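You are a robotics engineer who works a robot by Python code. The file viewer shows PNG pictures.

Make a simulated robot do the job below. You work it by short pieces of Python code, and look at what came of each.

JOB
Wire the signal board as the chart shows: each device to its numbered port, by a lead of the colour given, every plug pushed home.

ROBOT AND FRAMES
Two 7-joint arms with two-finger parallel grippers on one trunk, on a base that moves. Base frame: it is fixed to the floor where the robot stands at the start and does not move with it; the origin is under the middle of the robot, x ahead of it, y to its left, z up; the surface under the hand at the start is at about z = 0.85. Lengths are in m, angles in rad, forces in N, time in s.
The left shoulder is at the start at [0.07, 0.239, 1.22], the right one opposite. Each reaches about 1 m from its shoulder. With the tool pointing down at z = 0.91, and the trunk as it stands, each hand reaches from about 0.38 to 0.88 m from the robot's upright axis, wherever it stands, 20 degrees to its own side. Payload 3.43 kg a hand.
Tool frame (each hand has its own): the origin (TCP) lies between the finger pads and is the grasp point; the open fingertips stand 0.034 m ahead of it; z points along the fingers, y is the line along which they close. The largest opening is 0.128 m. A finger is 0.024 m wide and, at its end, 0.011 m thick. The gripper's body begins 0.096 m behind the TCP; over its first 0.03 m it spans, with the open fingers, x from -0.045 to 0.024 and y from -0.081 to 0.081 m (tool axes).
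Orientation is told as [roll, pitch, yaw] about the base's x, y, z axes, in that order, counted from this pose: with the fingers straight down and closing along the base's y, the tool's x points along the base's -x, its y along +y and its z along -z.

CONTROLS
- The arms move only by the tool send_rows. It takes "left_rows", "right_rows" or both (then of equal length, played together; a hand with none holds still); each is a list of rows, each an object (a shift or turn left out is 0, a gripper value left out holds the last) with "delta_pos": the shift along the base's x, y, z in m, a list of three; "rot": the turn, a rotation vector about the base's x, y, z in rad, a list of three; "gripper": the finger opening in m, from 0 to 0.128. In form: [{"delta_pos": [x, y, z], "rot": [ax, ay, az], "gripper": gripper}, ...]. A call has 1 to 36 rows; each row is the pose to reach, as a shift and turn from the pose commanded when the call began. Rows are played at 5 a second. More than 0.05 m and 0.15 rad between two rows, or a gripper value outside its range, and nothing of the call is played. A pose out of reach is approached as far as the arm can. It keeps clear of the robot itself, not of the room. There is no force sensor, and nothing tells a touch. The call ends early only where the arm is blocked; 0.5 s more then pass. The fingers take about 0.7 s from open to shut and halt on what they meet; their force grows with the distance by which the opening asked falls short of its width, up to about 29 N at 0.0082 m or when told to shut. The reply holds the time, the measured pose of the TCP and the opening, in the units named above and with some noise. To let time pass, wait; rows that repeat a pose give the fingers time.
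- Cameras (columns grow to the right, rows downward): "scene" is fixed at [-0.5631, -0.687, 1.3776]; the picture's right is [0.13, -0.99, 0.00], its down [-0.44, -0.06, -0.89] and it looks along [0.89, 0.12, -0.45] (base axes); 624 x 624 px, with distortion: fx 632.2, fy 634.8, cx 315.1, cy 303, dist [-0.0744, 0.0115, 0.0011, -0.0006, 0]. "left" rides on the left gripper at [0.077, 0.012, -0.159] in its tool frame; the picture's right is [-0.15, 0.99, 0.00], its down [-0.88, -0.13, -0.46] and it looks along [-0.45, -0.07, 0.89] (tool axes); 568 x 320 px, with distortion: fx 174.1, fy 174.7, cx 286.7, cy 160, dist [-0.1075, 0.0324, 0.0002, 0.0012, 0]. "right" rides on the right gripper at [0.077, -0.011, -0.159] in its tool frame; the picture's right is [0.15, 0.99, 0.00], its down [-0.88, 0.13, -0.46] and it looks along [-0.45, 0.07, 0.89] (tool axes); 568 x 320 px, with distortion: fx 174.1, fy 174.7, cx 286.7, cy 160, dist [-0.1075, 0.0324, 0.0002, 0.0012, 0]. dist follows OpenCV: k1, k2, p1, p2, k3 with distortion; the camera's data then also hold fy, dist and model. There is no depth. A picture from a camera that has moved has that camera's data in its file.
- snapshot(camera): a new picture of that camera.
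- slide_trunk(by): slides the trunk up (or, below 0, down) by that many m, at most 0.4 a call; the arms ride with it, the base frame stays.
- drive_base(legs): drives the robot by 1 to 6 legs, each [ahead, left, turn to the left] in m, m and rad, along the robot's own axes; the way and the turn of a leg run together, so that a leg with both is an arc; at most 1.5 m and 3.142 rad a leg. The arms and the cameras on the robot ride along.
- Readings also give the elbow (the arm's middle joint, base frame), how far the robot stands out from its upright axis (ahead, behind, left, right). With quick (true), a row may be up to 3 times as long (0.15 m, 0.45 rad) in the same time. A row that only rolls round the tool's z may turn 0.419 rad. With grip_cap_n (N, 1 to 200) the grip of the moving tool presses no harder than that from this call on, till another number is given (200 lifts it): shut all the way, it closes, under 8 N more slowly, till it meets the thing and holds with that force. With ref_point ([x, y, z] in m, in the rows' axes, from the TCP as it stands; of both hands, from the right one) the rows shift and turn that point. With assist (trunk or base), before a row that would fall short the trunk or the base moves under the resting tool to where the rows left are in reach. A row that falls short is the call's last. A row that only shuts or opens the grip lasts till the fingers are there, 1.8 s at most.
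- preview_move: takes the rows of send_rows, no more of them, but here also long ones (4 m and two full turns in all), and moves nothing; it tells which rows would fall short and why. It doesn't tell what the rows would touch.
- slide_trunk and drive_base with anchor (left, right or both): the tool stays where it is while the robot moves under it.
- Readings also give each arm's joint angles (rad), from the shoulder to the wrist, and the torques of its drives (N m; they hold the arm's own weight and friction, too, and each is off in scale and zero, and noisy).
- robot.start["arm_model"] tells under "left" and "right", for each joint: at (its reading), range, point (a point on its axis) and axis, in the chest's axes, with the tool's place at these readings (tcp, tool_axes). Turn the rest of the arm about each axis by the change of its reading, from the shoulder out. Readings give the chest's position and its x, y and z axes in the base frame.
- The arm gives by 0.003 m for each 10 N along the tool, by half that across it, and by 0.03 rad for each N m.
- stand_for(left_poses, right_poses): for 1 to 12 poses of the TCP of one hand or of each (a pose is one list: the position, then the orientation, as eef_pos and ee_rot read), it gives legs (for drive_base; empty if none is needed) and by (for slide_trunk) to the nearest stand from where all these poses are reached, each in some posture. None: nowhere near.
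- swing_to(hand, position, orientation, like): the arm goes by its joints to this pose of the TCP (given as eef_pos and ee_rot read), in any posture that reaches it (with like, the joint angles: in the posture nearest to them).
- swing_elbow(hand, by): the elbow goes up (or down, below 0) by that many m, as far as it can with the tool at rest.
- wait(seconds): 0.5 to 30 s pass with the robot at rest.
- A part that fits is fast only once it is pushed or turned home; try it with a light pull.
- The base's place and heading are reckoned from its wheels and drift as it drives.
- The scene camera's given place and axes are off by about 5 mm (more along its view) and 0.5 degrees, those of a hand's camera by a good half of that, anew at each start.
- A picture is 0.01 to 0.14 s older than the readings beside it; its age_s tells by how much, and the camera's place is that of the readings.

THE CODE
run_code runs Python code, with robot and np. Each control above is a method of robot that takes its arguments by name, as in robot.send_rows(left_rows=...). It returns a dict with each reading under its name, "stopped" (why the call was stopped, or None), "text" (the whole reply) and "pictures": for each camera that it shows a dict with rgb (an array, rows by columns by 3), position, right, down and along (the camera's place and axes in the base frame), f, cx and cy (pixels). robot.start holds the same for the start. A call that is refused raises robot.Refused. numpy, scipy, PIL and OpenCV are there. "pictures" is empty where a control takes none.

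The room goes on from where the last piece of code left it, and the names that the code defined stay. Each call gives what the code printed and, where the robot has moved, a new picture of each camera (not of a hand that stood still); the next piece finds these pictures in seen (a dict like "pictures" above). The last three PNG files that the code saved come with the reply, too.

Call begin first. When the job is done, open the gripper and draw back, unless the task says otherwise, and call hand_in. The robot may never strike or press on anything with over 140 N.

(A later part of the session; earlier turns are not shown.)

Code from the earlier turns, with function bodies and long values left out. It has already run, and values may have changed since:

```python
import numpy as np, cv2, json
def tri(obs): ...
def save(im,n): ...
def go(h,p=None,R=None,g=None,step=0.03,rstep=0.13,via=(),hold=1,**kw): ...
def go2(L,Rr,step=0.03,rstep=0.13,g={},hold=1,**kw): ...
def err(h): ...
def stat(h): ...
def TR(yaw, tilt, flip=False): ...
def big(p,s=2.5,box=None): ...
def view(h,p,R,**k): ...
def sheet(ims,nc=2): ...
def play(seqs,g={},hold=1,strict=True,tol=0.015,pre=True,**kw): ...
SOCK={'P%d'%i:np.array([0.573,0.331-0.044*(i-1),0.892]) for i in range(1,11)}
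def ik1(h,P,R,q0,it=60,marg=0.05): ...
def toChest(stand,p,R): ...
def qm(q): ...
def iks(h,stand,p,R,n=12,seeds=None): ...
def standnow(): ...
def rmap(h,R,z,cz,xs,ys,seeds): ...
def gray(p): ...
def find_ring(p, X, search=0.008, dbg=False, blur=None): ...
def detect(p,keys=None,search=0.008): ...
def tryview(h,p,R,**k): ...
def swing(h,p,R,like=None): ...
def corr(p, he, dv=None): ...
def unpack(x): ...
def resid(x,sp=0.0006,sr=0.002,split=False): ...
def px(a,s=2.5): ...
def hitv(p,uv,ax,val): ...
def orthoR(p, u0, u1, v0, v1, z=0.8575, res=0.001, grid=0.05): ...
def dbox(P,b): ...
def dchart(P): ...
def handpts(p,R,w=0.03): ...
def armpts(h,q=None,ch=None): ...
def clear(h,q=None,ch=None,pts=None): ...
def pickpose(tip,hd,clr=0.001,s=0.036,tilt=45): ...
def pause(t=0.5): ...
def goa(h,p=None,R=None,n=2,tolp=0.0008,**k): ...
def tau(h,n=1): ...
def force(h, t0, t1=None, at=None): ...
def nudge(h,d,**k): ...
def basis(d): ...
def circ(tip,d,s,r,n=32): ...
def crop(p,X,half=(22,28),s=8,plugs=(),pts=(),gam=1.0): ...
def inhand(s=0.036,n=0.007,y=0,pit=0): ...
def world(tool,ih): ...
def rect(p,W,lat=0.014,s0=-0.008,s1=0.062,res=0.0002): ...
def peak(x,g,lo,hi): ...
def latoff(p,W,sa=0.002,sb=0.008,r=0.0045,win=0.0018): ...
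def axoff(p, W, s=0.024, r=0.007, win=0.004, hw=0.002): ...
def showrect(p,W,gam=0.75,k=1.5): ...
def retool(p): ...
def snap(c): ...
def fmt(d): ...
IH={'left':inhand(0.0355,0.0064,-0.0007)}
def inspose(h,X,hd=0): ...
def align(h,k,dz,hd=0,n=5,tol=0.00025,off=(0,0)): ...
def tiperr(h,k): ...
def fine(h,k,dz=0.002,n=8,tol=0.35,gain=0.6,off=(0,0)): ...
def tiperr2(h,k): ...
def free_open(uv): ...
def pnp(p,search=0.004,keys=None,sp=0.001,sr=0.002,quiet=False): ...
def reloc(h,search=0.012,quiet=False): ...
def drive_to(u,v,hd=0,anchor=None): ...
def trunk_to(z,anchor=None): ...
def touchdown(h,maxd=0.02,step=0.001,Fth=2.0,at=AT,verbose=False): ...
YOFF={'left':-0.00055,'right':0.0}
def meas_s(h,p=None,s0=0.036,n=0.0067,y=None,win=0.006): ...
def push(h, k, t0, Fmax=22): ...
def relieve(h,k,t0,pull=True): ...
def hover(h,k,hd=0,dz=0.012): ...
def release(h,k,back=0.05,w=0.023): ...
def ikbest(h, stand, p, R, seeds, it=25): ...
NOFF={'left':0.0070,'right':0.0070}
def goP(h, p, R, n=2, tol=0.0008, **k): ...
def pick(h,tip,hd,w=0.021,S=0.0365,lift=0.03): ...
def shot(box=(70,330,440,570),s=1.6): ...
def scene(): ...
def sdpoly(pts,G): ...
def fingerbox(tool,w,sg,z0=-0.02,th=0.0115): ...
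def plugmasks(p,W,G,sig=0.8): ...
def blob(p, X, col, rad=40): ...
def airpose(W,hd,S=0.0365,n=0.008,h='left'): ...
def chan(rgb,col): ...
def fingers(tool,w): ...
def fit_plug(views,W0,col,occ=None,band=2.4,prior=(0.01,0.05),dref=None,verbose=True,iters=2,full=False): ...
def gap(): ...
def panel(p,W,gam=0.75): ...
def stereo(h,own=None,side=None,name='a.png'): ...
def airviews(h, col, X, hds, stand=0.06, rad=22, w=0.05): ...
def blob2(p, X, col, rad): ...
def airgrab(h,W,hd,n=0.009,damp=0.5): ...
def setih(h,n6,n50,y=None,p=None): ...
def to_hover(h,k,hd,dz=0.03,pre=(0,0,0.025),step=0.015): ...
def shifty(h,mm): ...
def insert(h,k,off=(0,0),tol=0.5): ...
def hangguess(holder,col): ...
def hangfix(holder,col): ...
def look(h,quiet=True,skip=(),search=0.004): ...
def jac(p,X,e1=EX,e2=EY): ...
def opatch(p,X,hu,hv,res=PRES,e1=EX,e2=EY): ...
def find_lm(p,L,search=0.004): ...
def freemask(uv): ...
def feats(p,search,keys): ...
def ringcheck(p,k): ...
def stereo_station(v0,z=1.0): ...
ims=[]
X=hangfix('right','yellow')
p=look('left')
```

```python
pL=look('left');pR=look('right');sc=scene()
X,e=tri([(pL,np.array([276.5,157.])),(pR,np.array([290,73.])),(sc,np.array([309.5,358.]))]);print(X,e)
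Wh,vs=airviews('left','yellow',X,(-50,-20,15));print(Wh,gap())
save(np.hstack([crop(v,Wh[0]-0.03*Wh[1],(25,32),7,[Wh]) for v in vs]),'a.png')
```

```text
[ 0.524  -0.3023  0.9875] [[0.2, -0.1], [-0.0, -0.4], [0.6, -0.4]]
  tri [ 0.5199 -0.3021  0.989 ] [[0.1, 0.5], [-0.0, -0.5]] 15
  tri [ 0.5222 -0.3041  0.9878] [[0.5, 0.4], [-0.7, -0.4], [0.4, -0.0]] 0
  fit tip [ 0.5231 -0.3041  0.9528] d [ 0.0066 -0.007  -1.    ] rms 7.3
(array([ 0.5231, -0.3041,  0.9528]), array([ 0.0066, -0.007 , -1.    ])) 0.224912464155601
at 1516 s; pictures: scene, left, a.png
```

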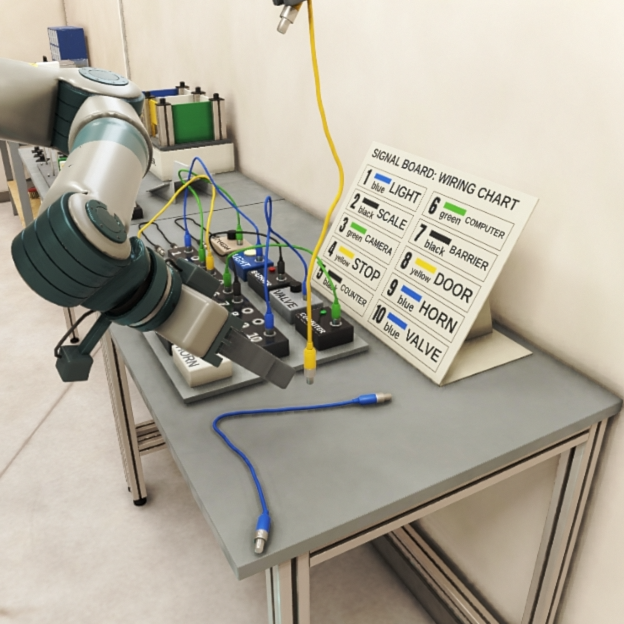

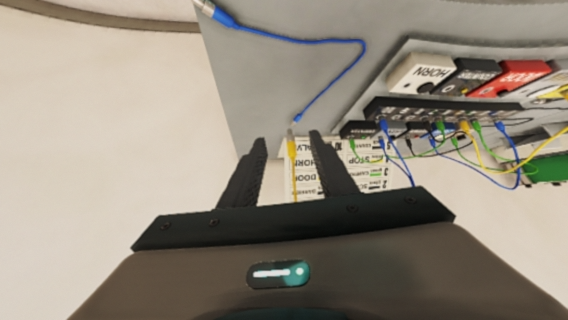

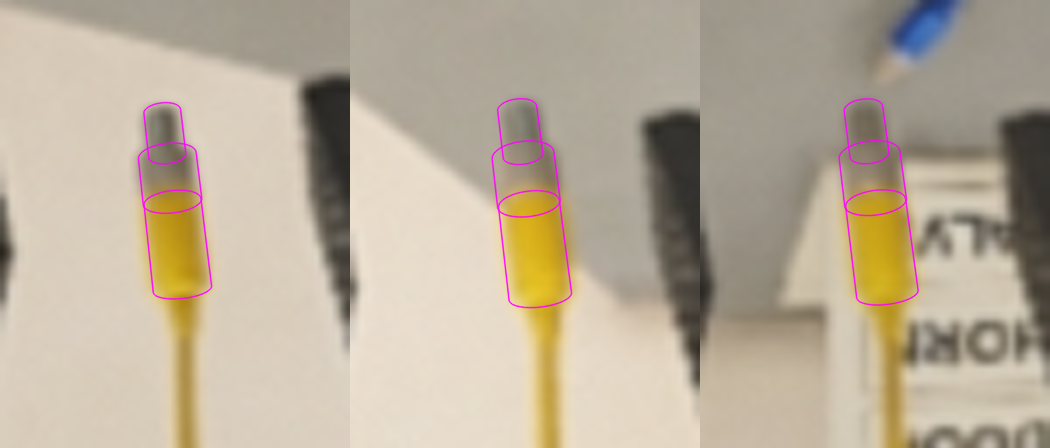

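```python
a,b=airgrab('left',Wh,0)
W=world(b['tool'],IH['left'])
save(np.hstack([crop(b,W[0]-0.03*W[1],(40,40),6,[W]),panel(b,W)[:480]]),'a.png')
```

```text
before s 0.0367 g 20
  width 0.0122 s 0.0371 g 24
at 1527 s; pictures: scene, left, a.png
```

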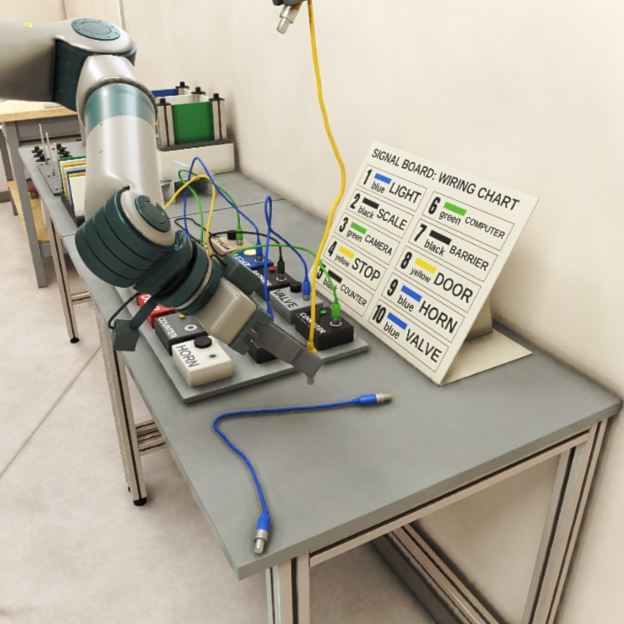

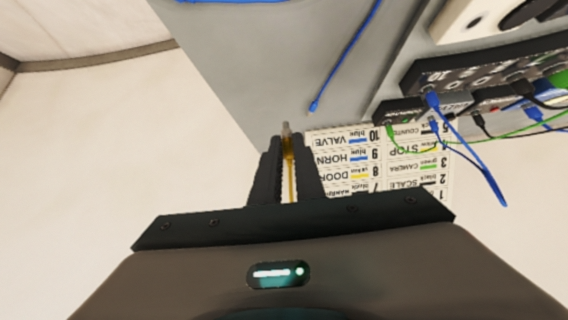

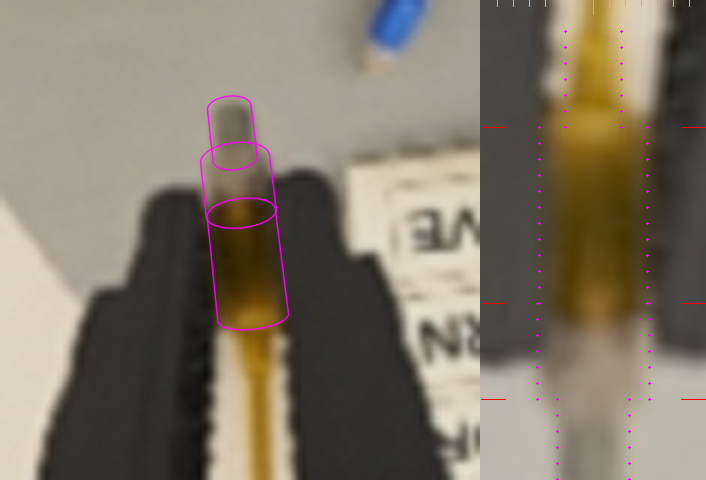

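```python
go('left',[0.48,-0.22,1.10],TR(-15,45),step=0.02)
go2([(np.array([0.46,-0.15,1.12]),TR(-30,45))],[(np.array([0.55,-0.33,1.27]),TR(40,30))],step=0.02);pause();print(gap())
go('right',[0.49,-0.32,1.13],TR(45,45),step=0.02);pause();print(gap(),clear('left'),clear('right'))
stat('left');stat('right')
drive_to(-0.26,-0.25)
trunk_to(1.27,anchor='both')
drive_to(-0.26,0.06)
stat('left');stat('right')
```

```text
0.16176052249771697
0.07806117275354131 {} {}
left p [ 0.46   -0.1534  1.1221] z [ 0.6121 -0.352  -0.7081] x [-0.6139  0.3529 -0.7061] w 0.0123 err [ 0.  -3.4  2.1] [0.001 0.001 0.002] q [1.773, 0.716, -2.039, 2.332, -2.543, 0.984, -1.66] elb [0.2864 0.2468 1.4074]
right p [ 0.4899 -0.3214  1.1307] z [ 0.4988  0.4998 -0.7081] x [-0.5023 -0.4991 -0.7061] w 0.0124 err [-0.1 -1.4  0.7] [ 0.001  0.002 -0.001] q [1.836, 0.693, -2.086, 2.168, 0.771, -0.651, 1.15] elb [ 0.2912 -0.7426  1.4285]
stand [-0.2588 -0.2503 -0.0462  1.3542]  
stand [-0.2595  0.0611 -0.4473  1.2738]  
left p [0.3216 0.1556 1.1218] z [ 0.6106 -0.356  -0.7074] x [-0.6111  0.3563 -0.7068] w 0.0123 err [0. 0. 0.] [0. 0. 0.] q [1.97, 0.728, -2.002, 2.346, -2.292, 0.96, -1.737] elb [0.1289 0.561  1.3934]
right p [ 0.3506 -0.0152  1.1304] z [ 0.5008  0.4988 -0.7074] x [-0.5033 -0.4971 -0.7068] w 0.0124 err [0. 0. 0.] [0. 0. 0.] q [2.054, 0.684, -2.114, 2.175, 1.038, -0.611, 1.049] elb [ 0.1248 -0.4331  1.4208]
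at 1543 s; pictures: scene, right, left
```

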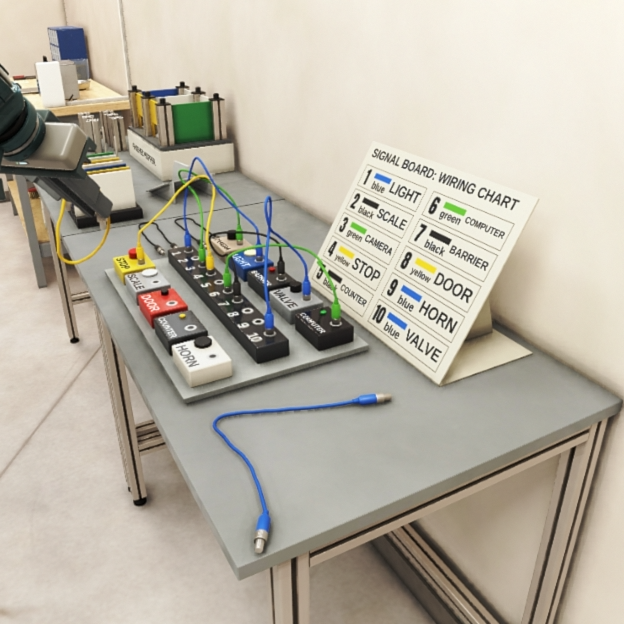

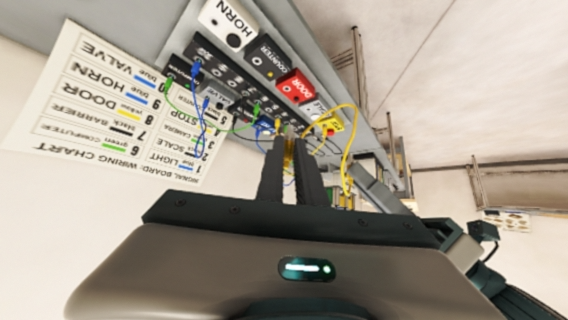

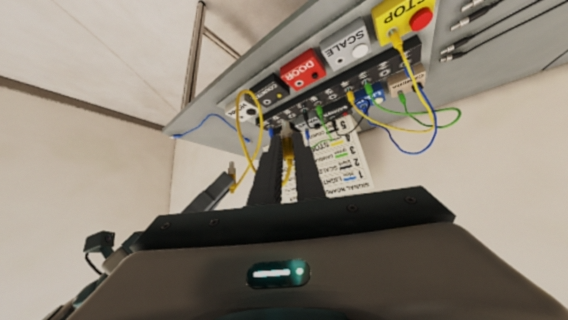

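```python
ims=[]
reloc('left',0.02);reloc('left',0.005)
go2([(np.array([0.38,0.26,1.08]),TR(-10,45))],[(np.array([0.38,-0.07,1.08]),TR(10,45))],step=0.015);pause();shot((0,100,400,420),1.4)
a=big(snap('left'),1);b=big(snap('right'),1)
go2([(np.array([0.39,0.18,1.08]),TR(-10,45))],[(np.array([0.39,-0.02,1.08]),TR(10,45))],step=0.015);pause();shot((0,100,400,420),1.4)
save(sheet(ims+[a,b]),'a.png');print(gap())
```

```text
pnp left 12 med 0.32 dv [ 0.1 -0.5  5.6 -3.9  6.5 -0.2]
pnp left 11 med 0.33 dv [ 0.  -0.6  0.1  0.1  0.  -0.3]
0.04105824598436959
at 1549 s; pictures: scene, right, left, a.png
```

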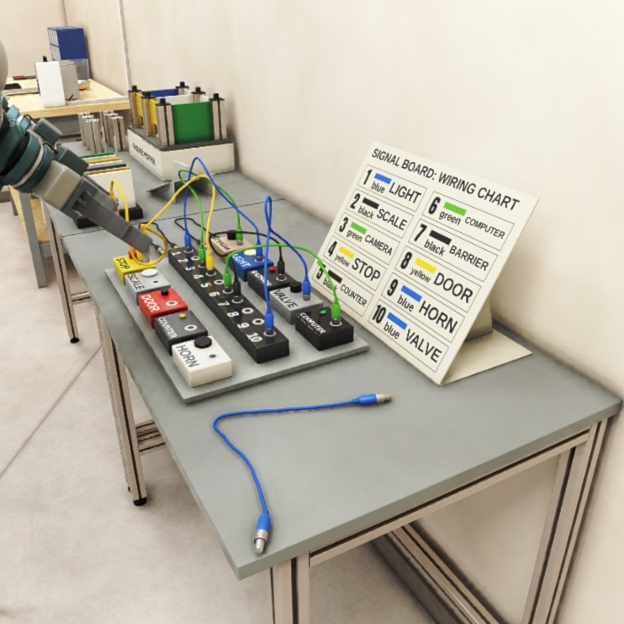

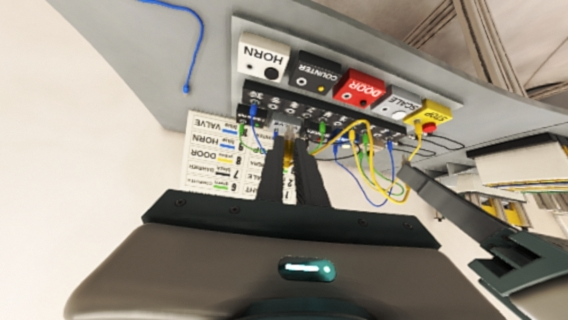

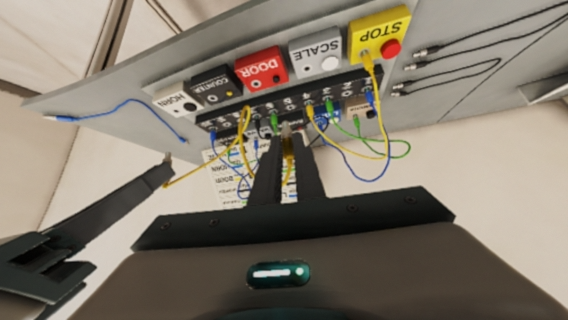

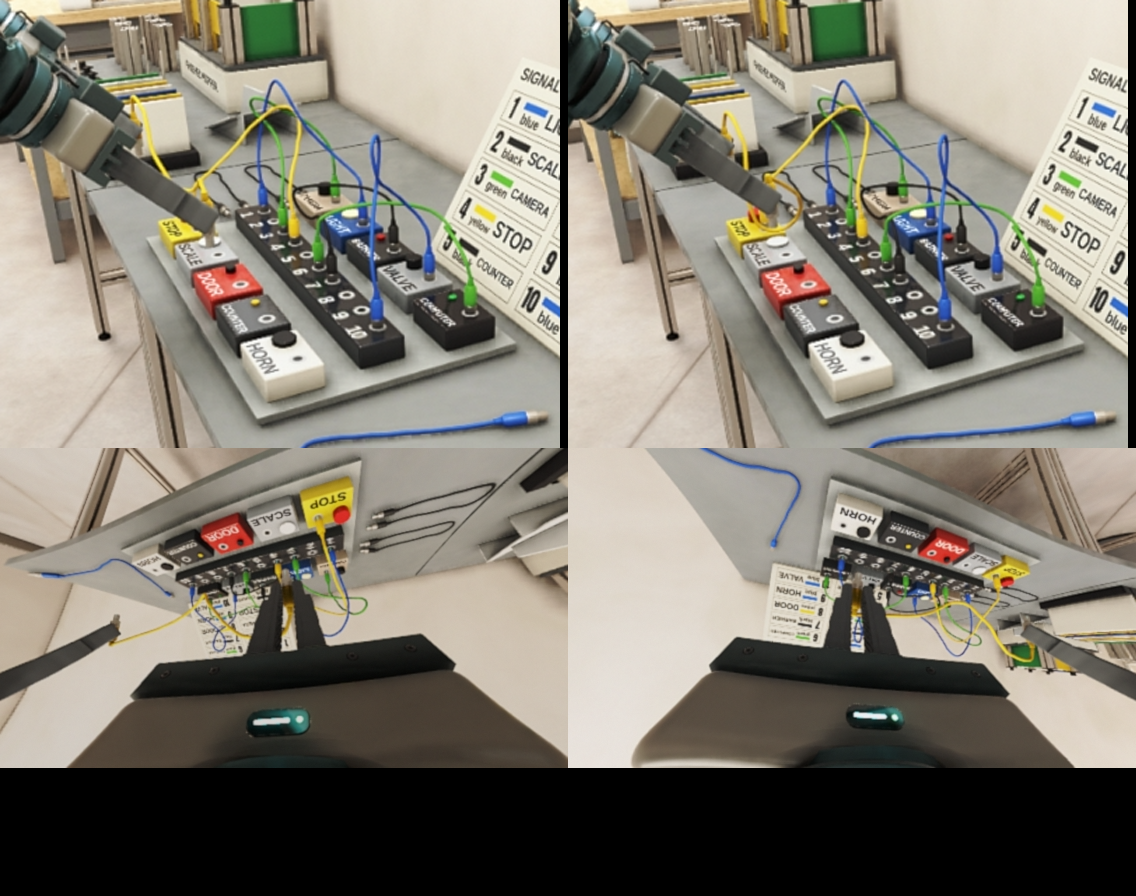

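```python
pl,pr=stereo_station(0.06,z=1.04)
```

```text
pnp left 21 med 0.38 dv [ 0.7 -0.5 -1.1  0.1  0.5 -0.6]
0.05513159801450797 {} {}
pnp left 20 med 0.33 dv [-0.4 -1.4 -2.  -0.9 -0.1 -0.2]
pnp right 22 med 0.39 dv [-1.2  1.   0.3 -1.9 -0.2 -0.4]
  left in left pin (c -0.04 w 9.0 g (32, 23)) boot (c 1.66 w 10.3 g (47, 36)) ax (np.float64(0.15), 29) a(tool y,n) [ 1.   -0.06]
  left in right pin (c 0.42 w 9.7 g (44, 11)) boot (c 0.22 w 8.2 g (34, 29)) ax (np.float64(1.05), 20) a(tool y,n) [-0.14  0.99]
  right in right pin (c 0.87 w 10.5 g (34, 21)) boot (c -0.13 w 6.6 g (26, 47)) ax (np.float64(-0.66), 30) a(tool y,n) [1.   0.07]
  right in left pin (c -0.17 w 7.9 g (17, 35)) boot (c 0.05 w 9.1 g (44, 23)) ax (np.float64(0.29), 22) a(tool y,n) [-0.11 -0.99]
at 1554 s; pictures: scene, right, left, b.png
```

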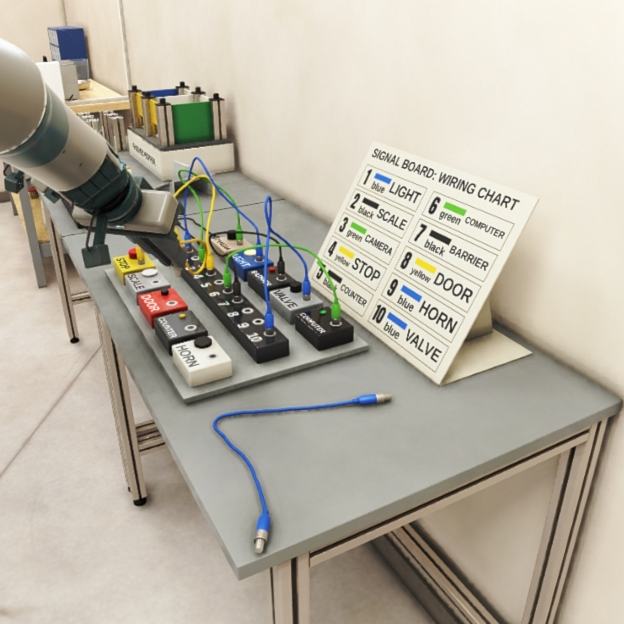

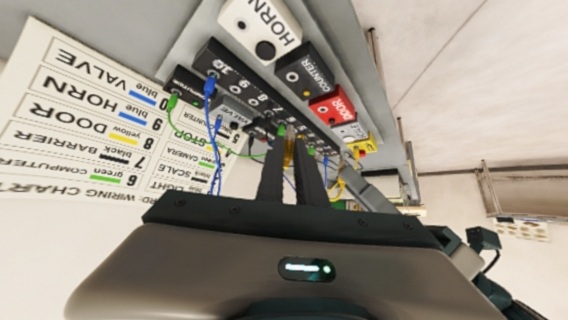

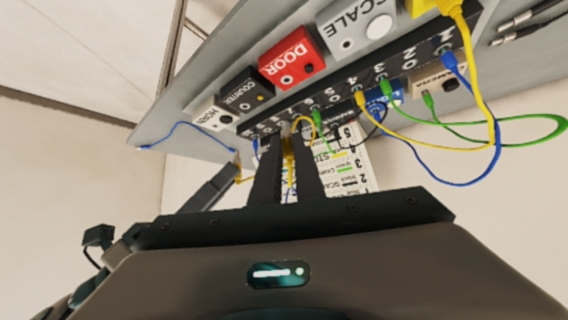

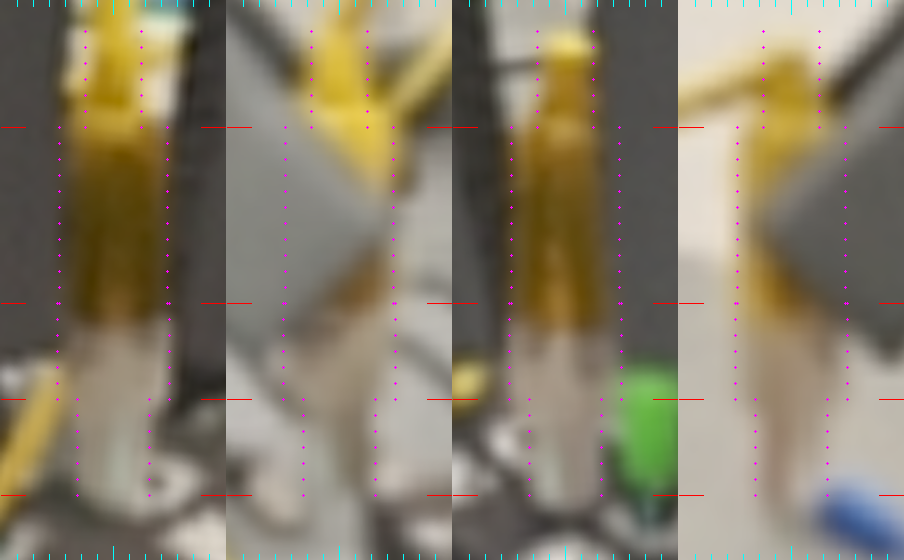

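```python
def tailpose(h,B,R): return np.asarray(B)-R@(IH[h][0]-0.056*IH[h][1])
def straighten(C,lam,L,tl=0,tr=-15,step=0.02):
    dv=np.array([np.cos(np.radians(lam)),np.sin(np.radians(lam)),0]);RL=TR(lam-180,tl);RR=TR(lam,tr)
    go2([(tailpose('left',C+dv*L/2,RL),RL)],[(tailpose('right',C-dv*L/2,RR),RR)],step=step,rstep=0.1);pause()
ims=[]
go2([(np.array([0.33,0.16,1.16]),TR(-35,30))],[(np.array([0.44,-0.06,1.16]),TR(70,25))],step=0.02);pause();print(gap())
C=np.array([0.37,0.02,1.19])
straighten(C,125,0.31);print(gap());stat('left');stat('right');shot((0,30,420,400),1.3)
t0=tau('right',3)
straighten(C,125,0.35,step=0.01);print(force('right',t0,tau('right',3),IH['right'][0]));shot((0,30,420,400),1.3)
save(sheet(ims),'a.png')
```

```text
0.14476466098383894
0.16192555032241135
left p [0.2706 0.1621 1.2032] z [ 0.0006 -0.0044 -1.    ] x [-0.5709  0.821  -0.004 ] w 0.0122 err [ 0.2 -0.6 -1.1] [-0.004 -0.001 -0.003] q [2.215, 0.468, -1.958, 1.888, -1.045, 1.349, -2.857] elb [0.133  0.4674 1.4994]
right p [ 0.4665 -0.1186  1.2098] z [ 0.1453 -0.2109 -0.9666] x [ 0.5545 -0.7918  0.2561] w 0.0124 err [-1.1  1.2 -0.8] [ 0.001  0.003 -0.   ] q [2.087, 0.346, -2.035, 1.306, 1.854, -1.515, -1.346] elb [ 0.1728 -0.2939  1.4632]
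[-0.0974 -0.049   0.1673]
at 1565 s; pictures: scene, right, left, a.png
```

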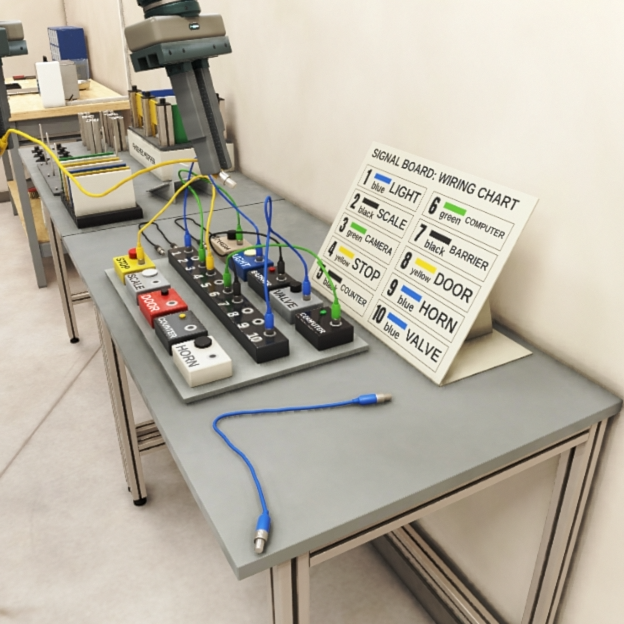

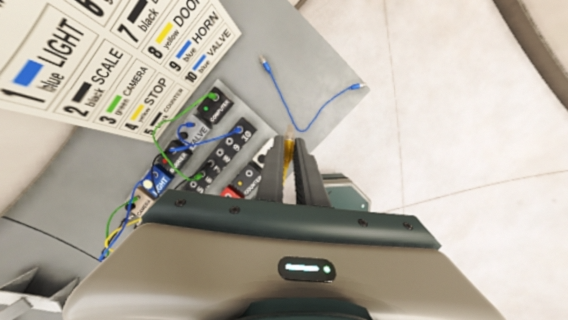

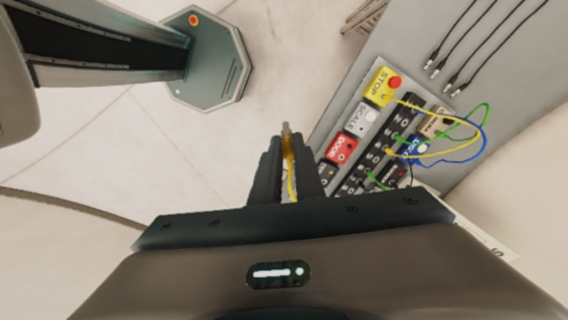

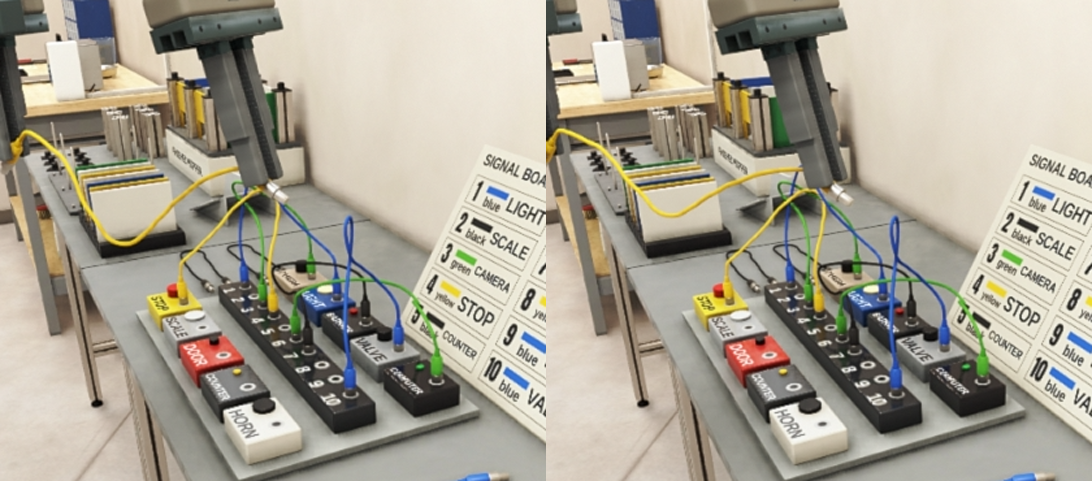

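```python
ims=[]
dv=np.array([np.cos(np.radians(125)),np.sin(np.radians(125)),0])
for L in (0.362,0.37,0.376,0.381):
    straighten(C,125,L,step=0.003);F=force('right',t0,tau('right',3),IH['right'][0]);print(L,np.round(F,2),round(F@dv,2));shot((0,100,300,240),1.8)
    if abs(F@dv)>1.0: break
save(sheet(ims),'a.png')
```

```text
0.362 [0.08 0.11 0.31] 0.05
0.37 [-0.    0.18  0.78] 0.15
0.376 [-0.04  0.11  0.44] 0.11
0.381 [ 0.06 -0.14  0.2 ] -0.15
at 1576 s; pictures: scene, right, left, a.png
```

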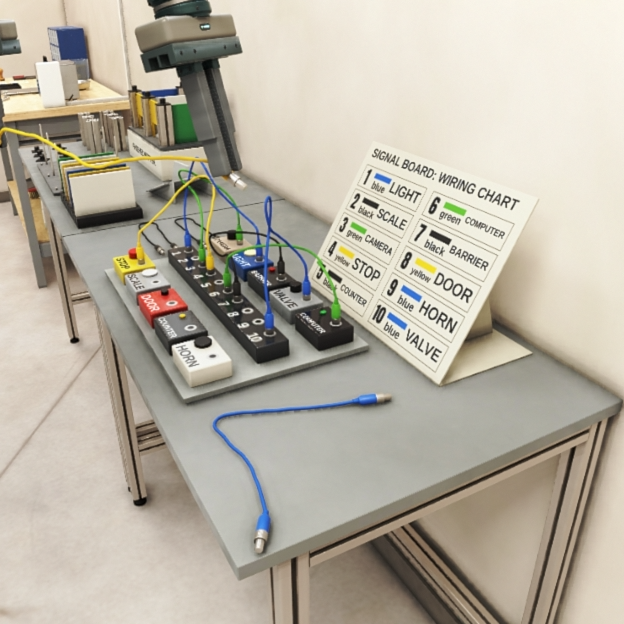

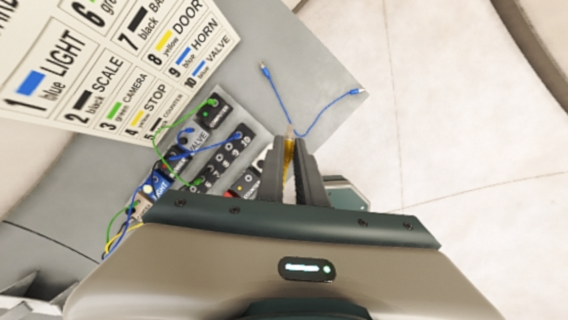

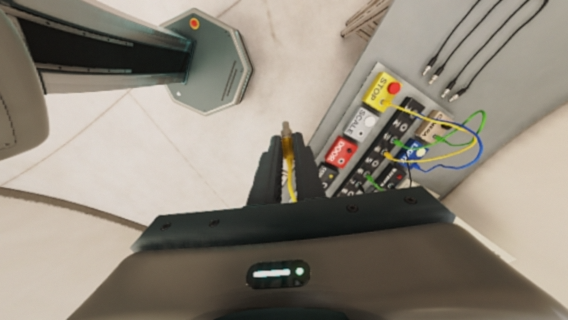

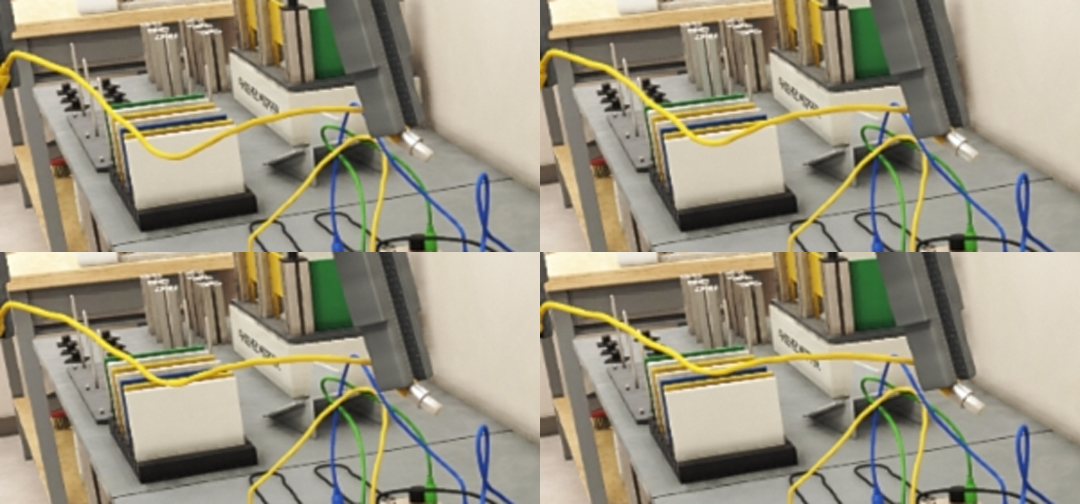

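```python
ims=[]
straighten(C,122,0.33,tl=20,tr=15,step=0.012);shot((0,30,420,400),1.3)
RL=TR(-45,45);RR=TR(80,45)
go2([(tailpose('left',[0.33,0.15,1.15],RL),RL)],[(tailpose('right',[0.42,-0.08,1.15],RR),RR)],step=0.012,rstep=0.08);shot((0,30,420,400),1.3);print(gap())
RL=TR(-30,45);RR=TR(45,45)
go2([(tailpose('left',[0.42,0.12,1.10],RL),RL)],[(tailpose('right',[0.44,-0.03,1.10],RR),RR)],step=0.012,rstep=0.08);shot((0,30,420,400),1.3);print(gap())
save(sheet(ims),'a.png')
```

```text
0.27098297941468247
0.08521904225800866
at 1585 s; pictures: scene, right, left, a.png
```

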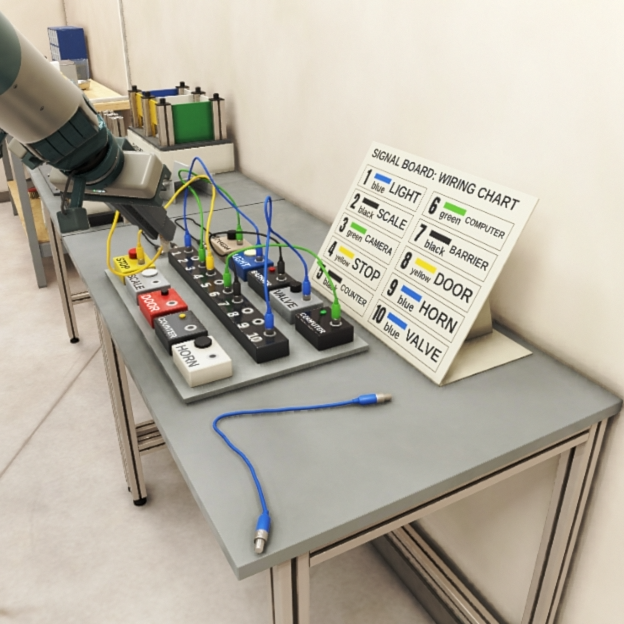

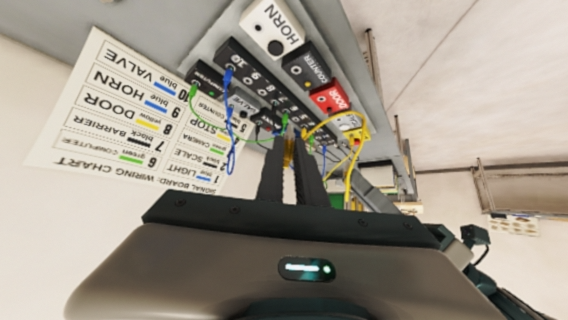

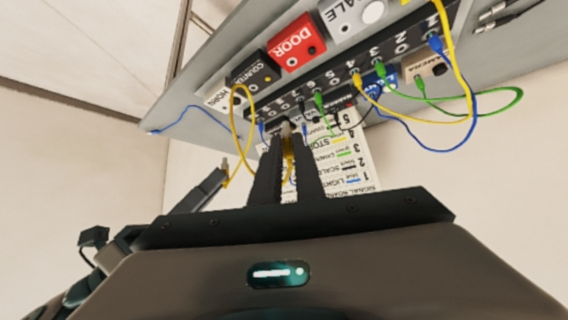

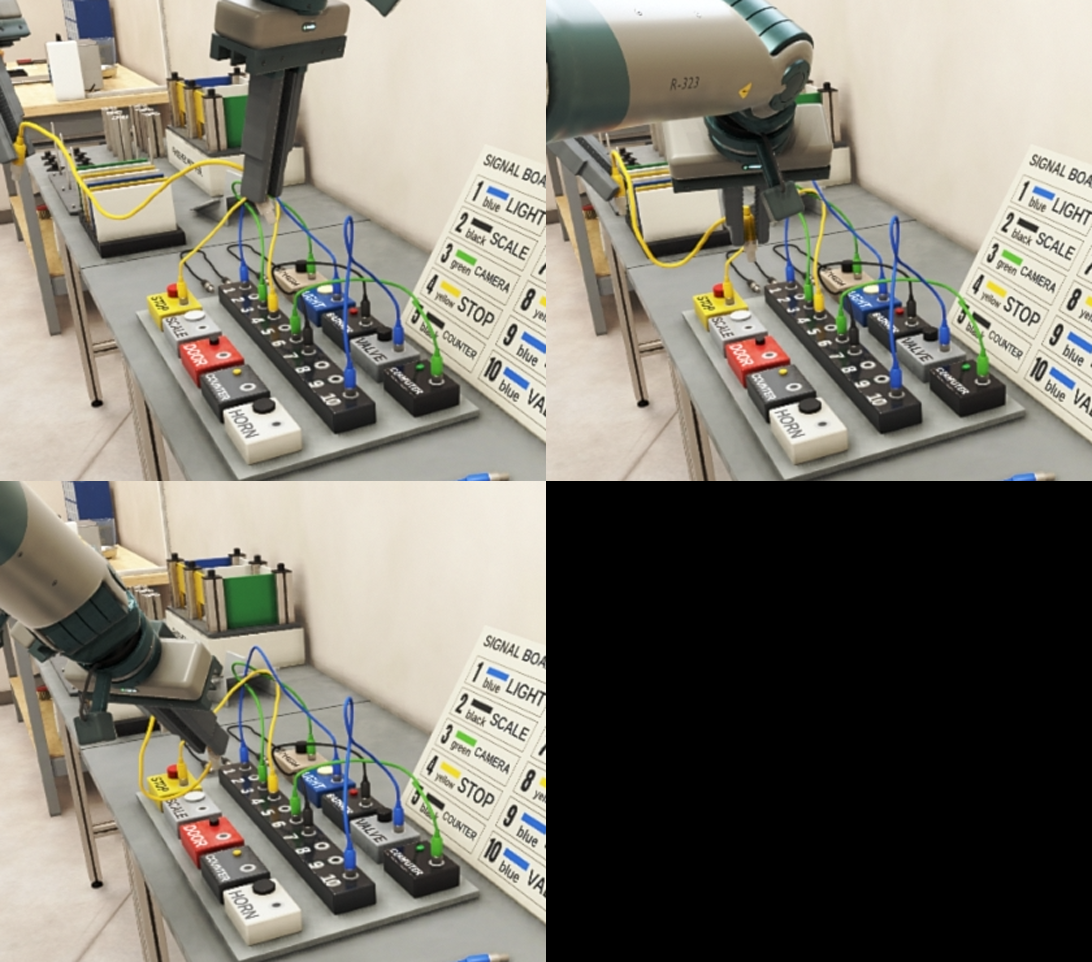

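```python
pl,pr=stereo_station(0.06,z=1.05)
```

```text
pnp left 19 med 0.31 dv [-1.2 -1.   0.9 -1.  -0.8 -0.3]
0.05474624452385251 {} {}
pnp left 19 med 0.39 dv [-0.2 -1.6 -1.6  1.2  0.5 -0.3]
pnp right 21 med 0.41 dv [-0.3  0.6 -0.9  0.9  0.5  1.1]
  left in left pin (c -0.06 w 10.3 g (33, 10)) boot (c 0.79 w 8.7 g (38, 64)) ax (np.float64(0.26), 28) a(tool y,n) [ 1.   -0.06]
  left in right pin (c -0.04 w 8.5 g (50, 16)) boot (c -0.90 w 7.6 g (46, 39)) ax (np.float64(0.87), 37) a(tool y,n) [-0.14  0.99]
  right in right pin (c -1.12 w 10.7 g (28, 30)) boot (c -0.36 w 6.3 g (30, 31)) ax (np.float64(-1.01), 24) a(tool y,n) [1.   0.07]
  right in left pin (c 0.83 w 10.8 g (29, 23)) boot (c -0.78 w 7.5 g (36, 48)) ax (np.float64(-0.94), 27) a(tool y,n) [-0.11 -0.99]
at 1589 s; pictures: scene, right, left, b.png
```

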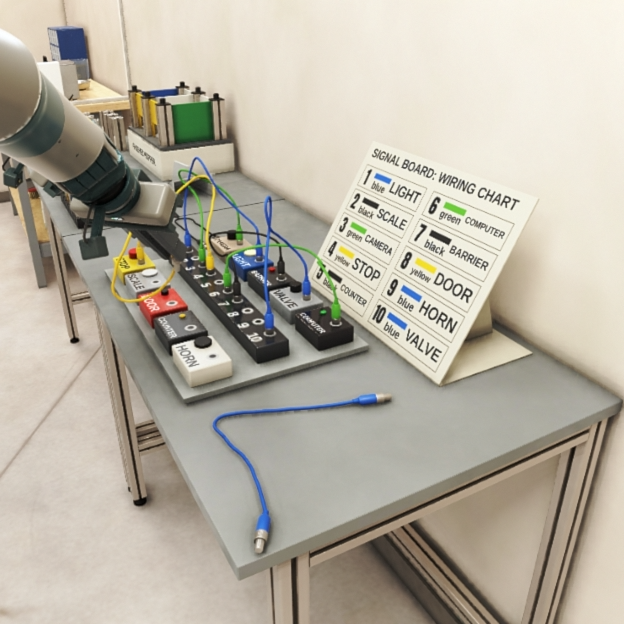

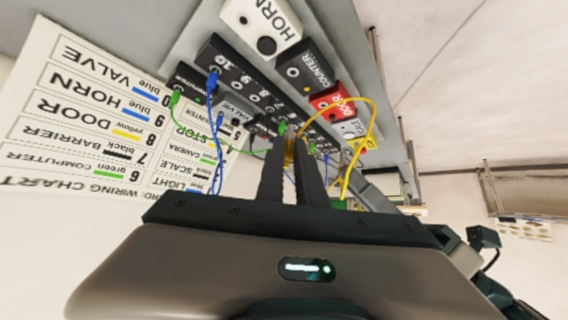

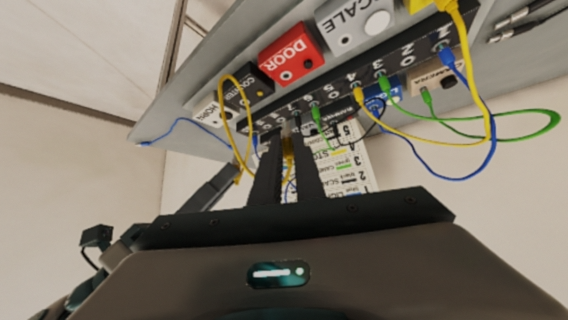

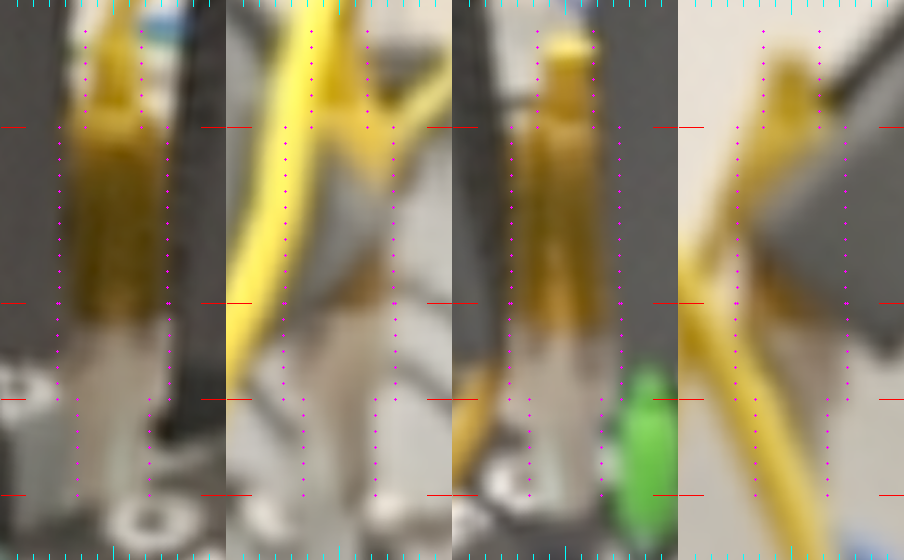

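```python
print(NOFF,YOFF)
setih('left',9.2,9.2,-0.45,pl)
go2([(np.array([0.45,0.06,1.06]),TR(-15,45))],[(np.array([0.42,-0.20,1.08]),TR(30,45))],step=0.015);pause()
print(gap(),clear('left'),clear('right'))
p,W,lo=to_hover('left','P8',-15,dz=0.03)
print(ringcheck(p,'P8'))
save(np.hstack([crop(p,SOCK['P8']+[0,0,0.012],(40,40),6,[W],[SOCK['P8']]),panel(p,W)[:480]]),'a.png')
```

```text
{'left': 0.007, 'right': 0.007} {'left': -0.0003, 'right': -0.0002}
left s 0.0367 n 0.0092 pit 0.000 g 28
0.1340802381883872 {} {}
gap 0.160 {'board': 0.098}
  hover P8 n 16 [ 0.2  1.  11.8] d [ 0.0031 -0.0026 -1.    ] (c 0.57 w 7.8 g (20, 18)) (np.float64(-0.72), 15)
  ring P8 px [-0.05 -0.1 ] mm [-0.23  0.03] sc 0.97 rms 9.2 con 136
[-0.2332  0.0274]
at 1598 s; pictures: scene, right, left, a.png
```

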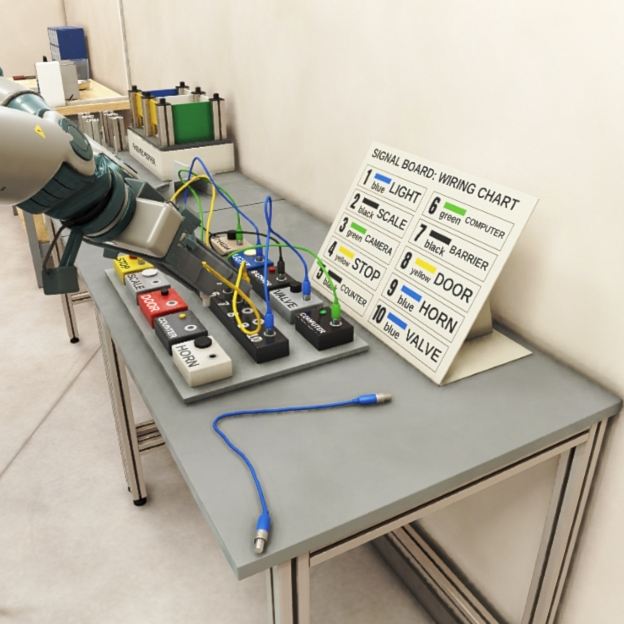

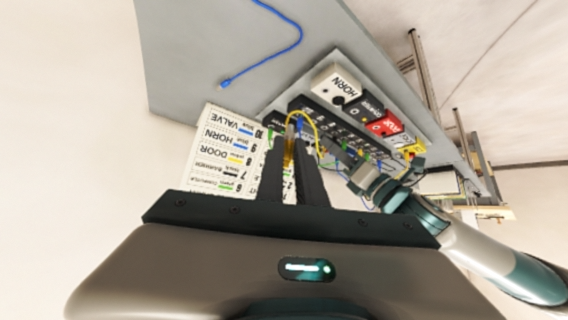

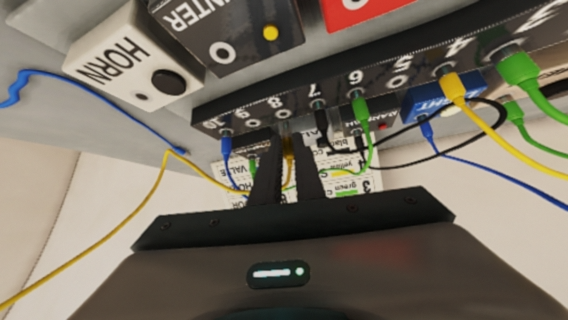

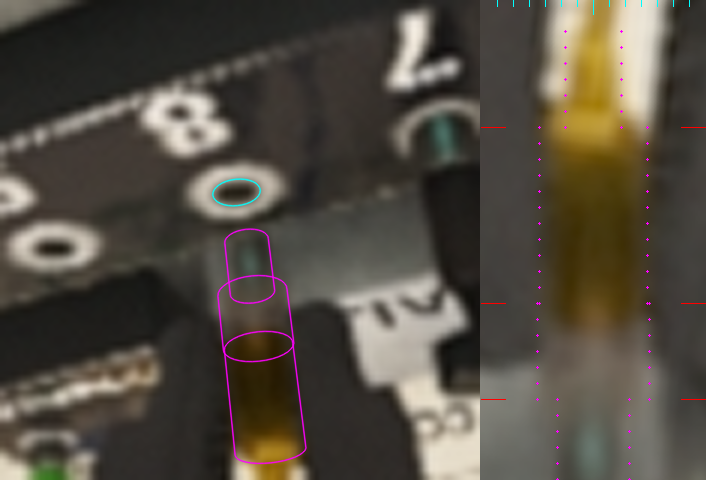

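```python
res=insert('left','P8')
if res=='home':
    p,Wp=release('left','P8',back=0.06)
    save(crop(p,SOCK['P8']+[0,0,0.012],(50,40),6,[Wp]),'a.png')
```

```text
fine [0.17 0.97 9.78]
  fine [-0.33  1.34 -0.63]
  fine [-0.44  0.59 -0.14]
  fine [-0.05 -0.02 -0.46]
  push P8 home -0.5,-0.0,0.2 F1 | -0.5,0.8,-1.2 F1 | 0.2,-0.6,-2.3 F1 | 0.1,-0.6,-2.5 F3 | 0.2,-0.7,-4.2 F3 | 0.2,-0.7,-6.6 F3 | 0.2,-0.7,-7.8 F7 | 0.2,-0.7,-8.7 F9 | 0.3,-0.7,-12.8 F8 | 0.3,-0.7,-13.1 F12 | 0.4,-0.7,-13.2 F17 slip -0.25 0.22
  pull [-4.6  4.9  3.8] [  0.22  -0.63 -13.14] 0.34
insert P8 home
seated P8 (np.float64(-1.0), 31) 20
at 1627 s; pictures: scene, left, a.png
```

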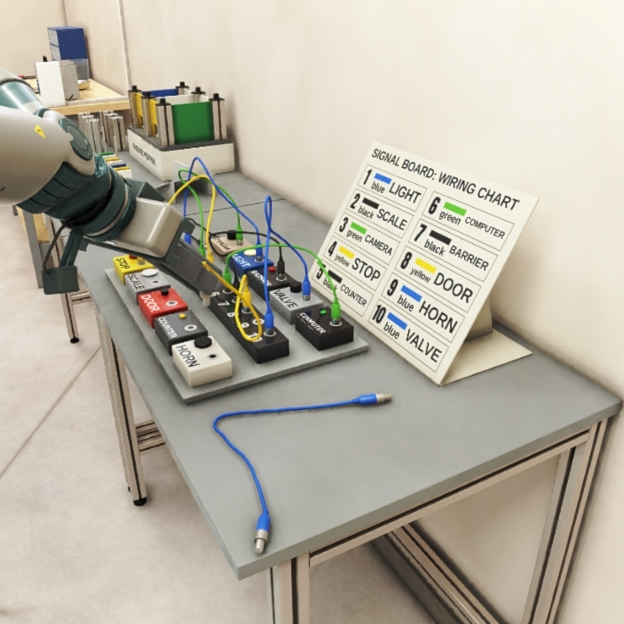

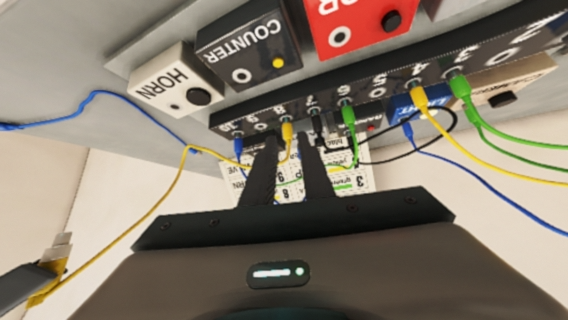

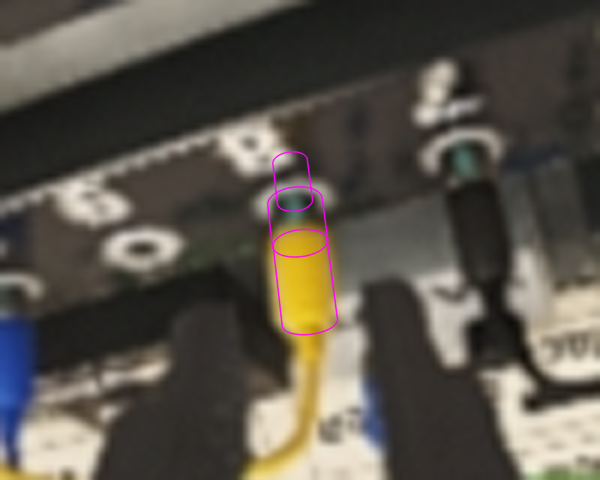

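```python
go('left',[0.30,0.36,1.12],TR(-30,35),via=[(np.array([0.39,0.10,1.07]),TR(-15,45))],step=0.025);pause();print(gap(),clear('left'))
ims=[]
def gotail(h,B,R,**k): go(h,tailpose(h,B,R),R,**k)
gotail('right',[0.48,-0.13,1.22],TR(15,45),step=0.02);shot((100,60,420,400),1.3)
gotail('right',[0.53,0.0,1.285],TR(0,45),step=0.02);shot((100,60,420,400),1.3);print(gap())
gotail('right',[0.44,0.09,1.23],TR(0,45),step=0.02);shot((100,60,420,400),1.3);print(gap())
save(sheet(ims,3),'a.png')
```

```text
0.44705507691578045 {}
0.285756435337905
0.15124495564597407
at 1642 s; pictures: scene, right, left, a.png
```

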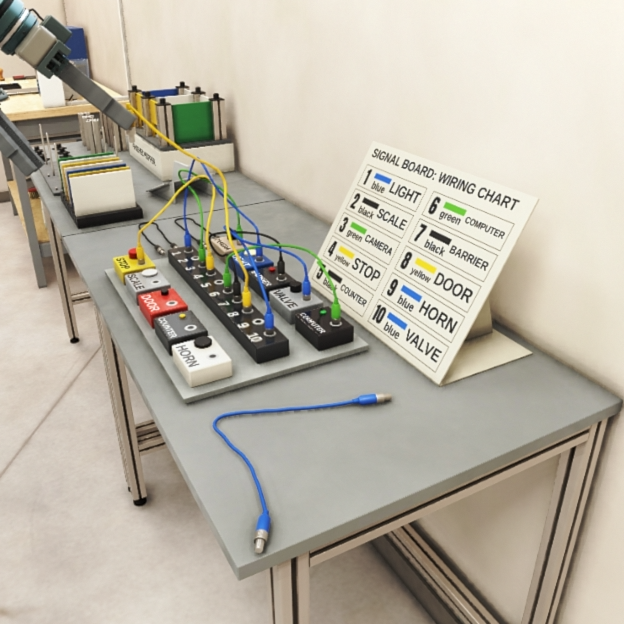

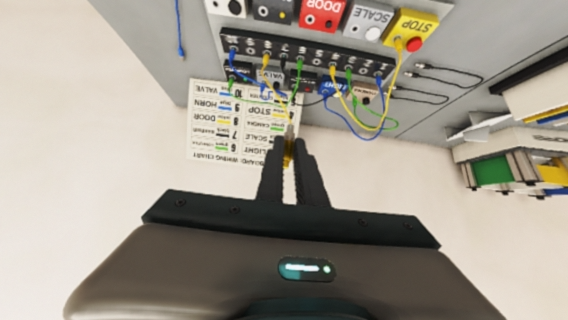

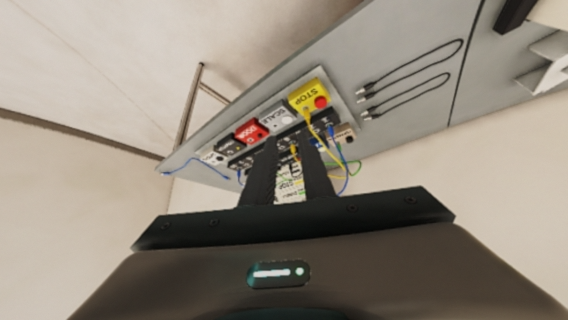

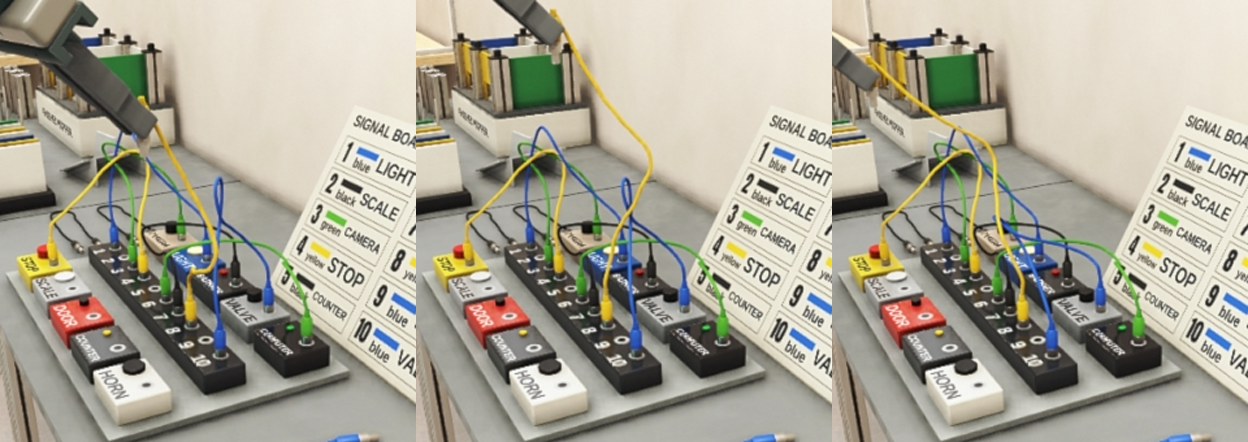

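```python
gotail('right',[0.42,0.11,1.06],TR(20,45),step=0.02);pause()
go('left',[0.37,0.27,1.05],TR(-50,45),step=0.02);pause();print(gap(),clear('left'),clear('right'))
pl=look('left',False);pr=look('right',False)
save(stereo('right',pr,pl),'b.png');save(np.vstack([big(pl,2),big(pr,2)]),'a.png')
```

```text
0.08258237356028267 {} {}
pnp left 9 med 0.31 dv [ 1.   1.3 -1.1  0.  -0.3  0.4]
pnp right 24 med 0.24 dv [-2.  -0.4  1.8  0.9  0.7 -0. ]
  right in right pin (c -0.11 w 9.0 g (51, 30)) boot (c -0.12 w 6.8 g (45, 61)) ax (np.float64(-0.48), 32) a(tool y,n) [1.   0.07]
  right in left pin (c -1.07 w 10.2 g (0, 1)) boot (c -2.33 w 4.9 g (1, 1)) ax (np.float64(2.05), 2) a(tool y,n) [ 0.11 -0.99]
at 1648 s; pictures: scene, right, left, b.png, a.png
```

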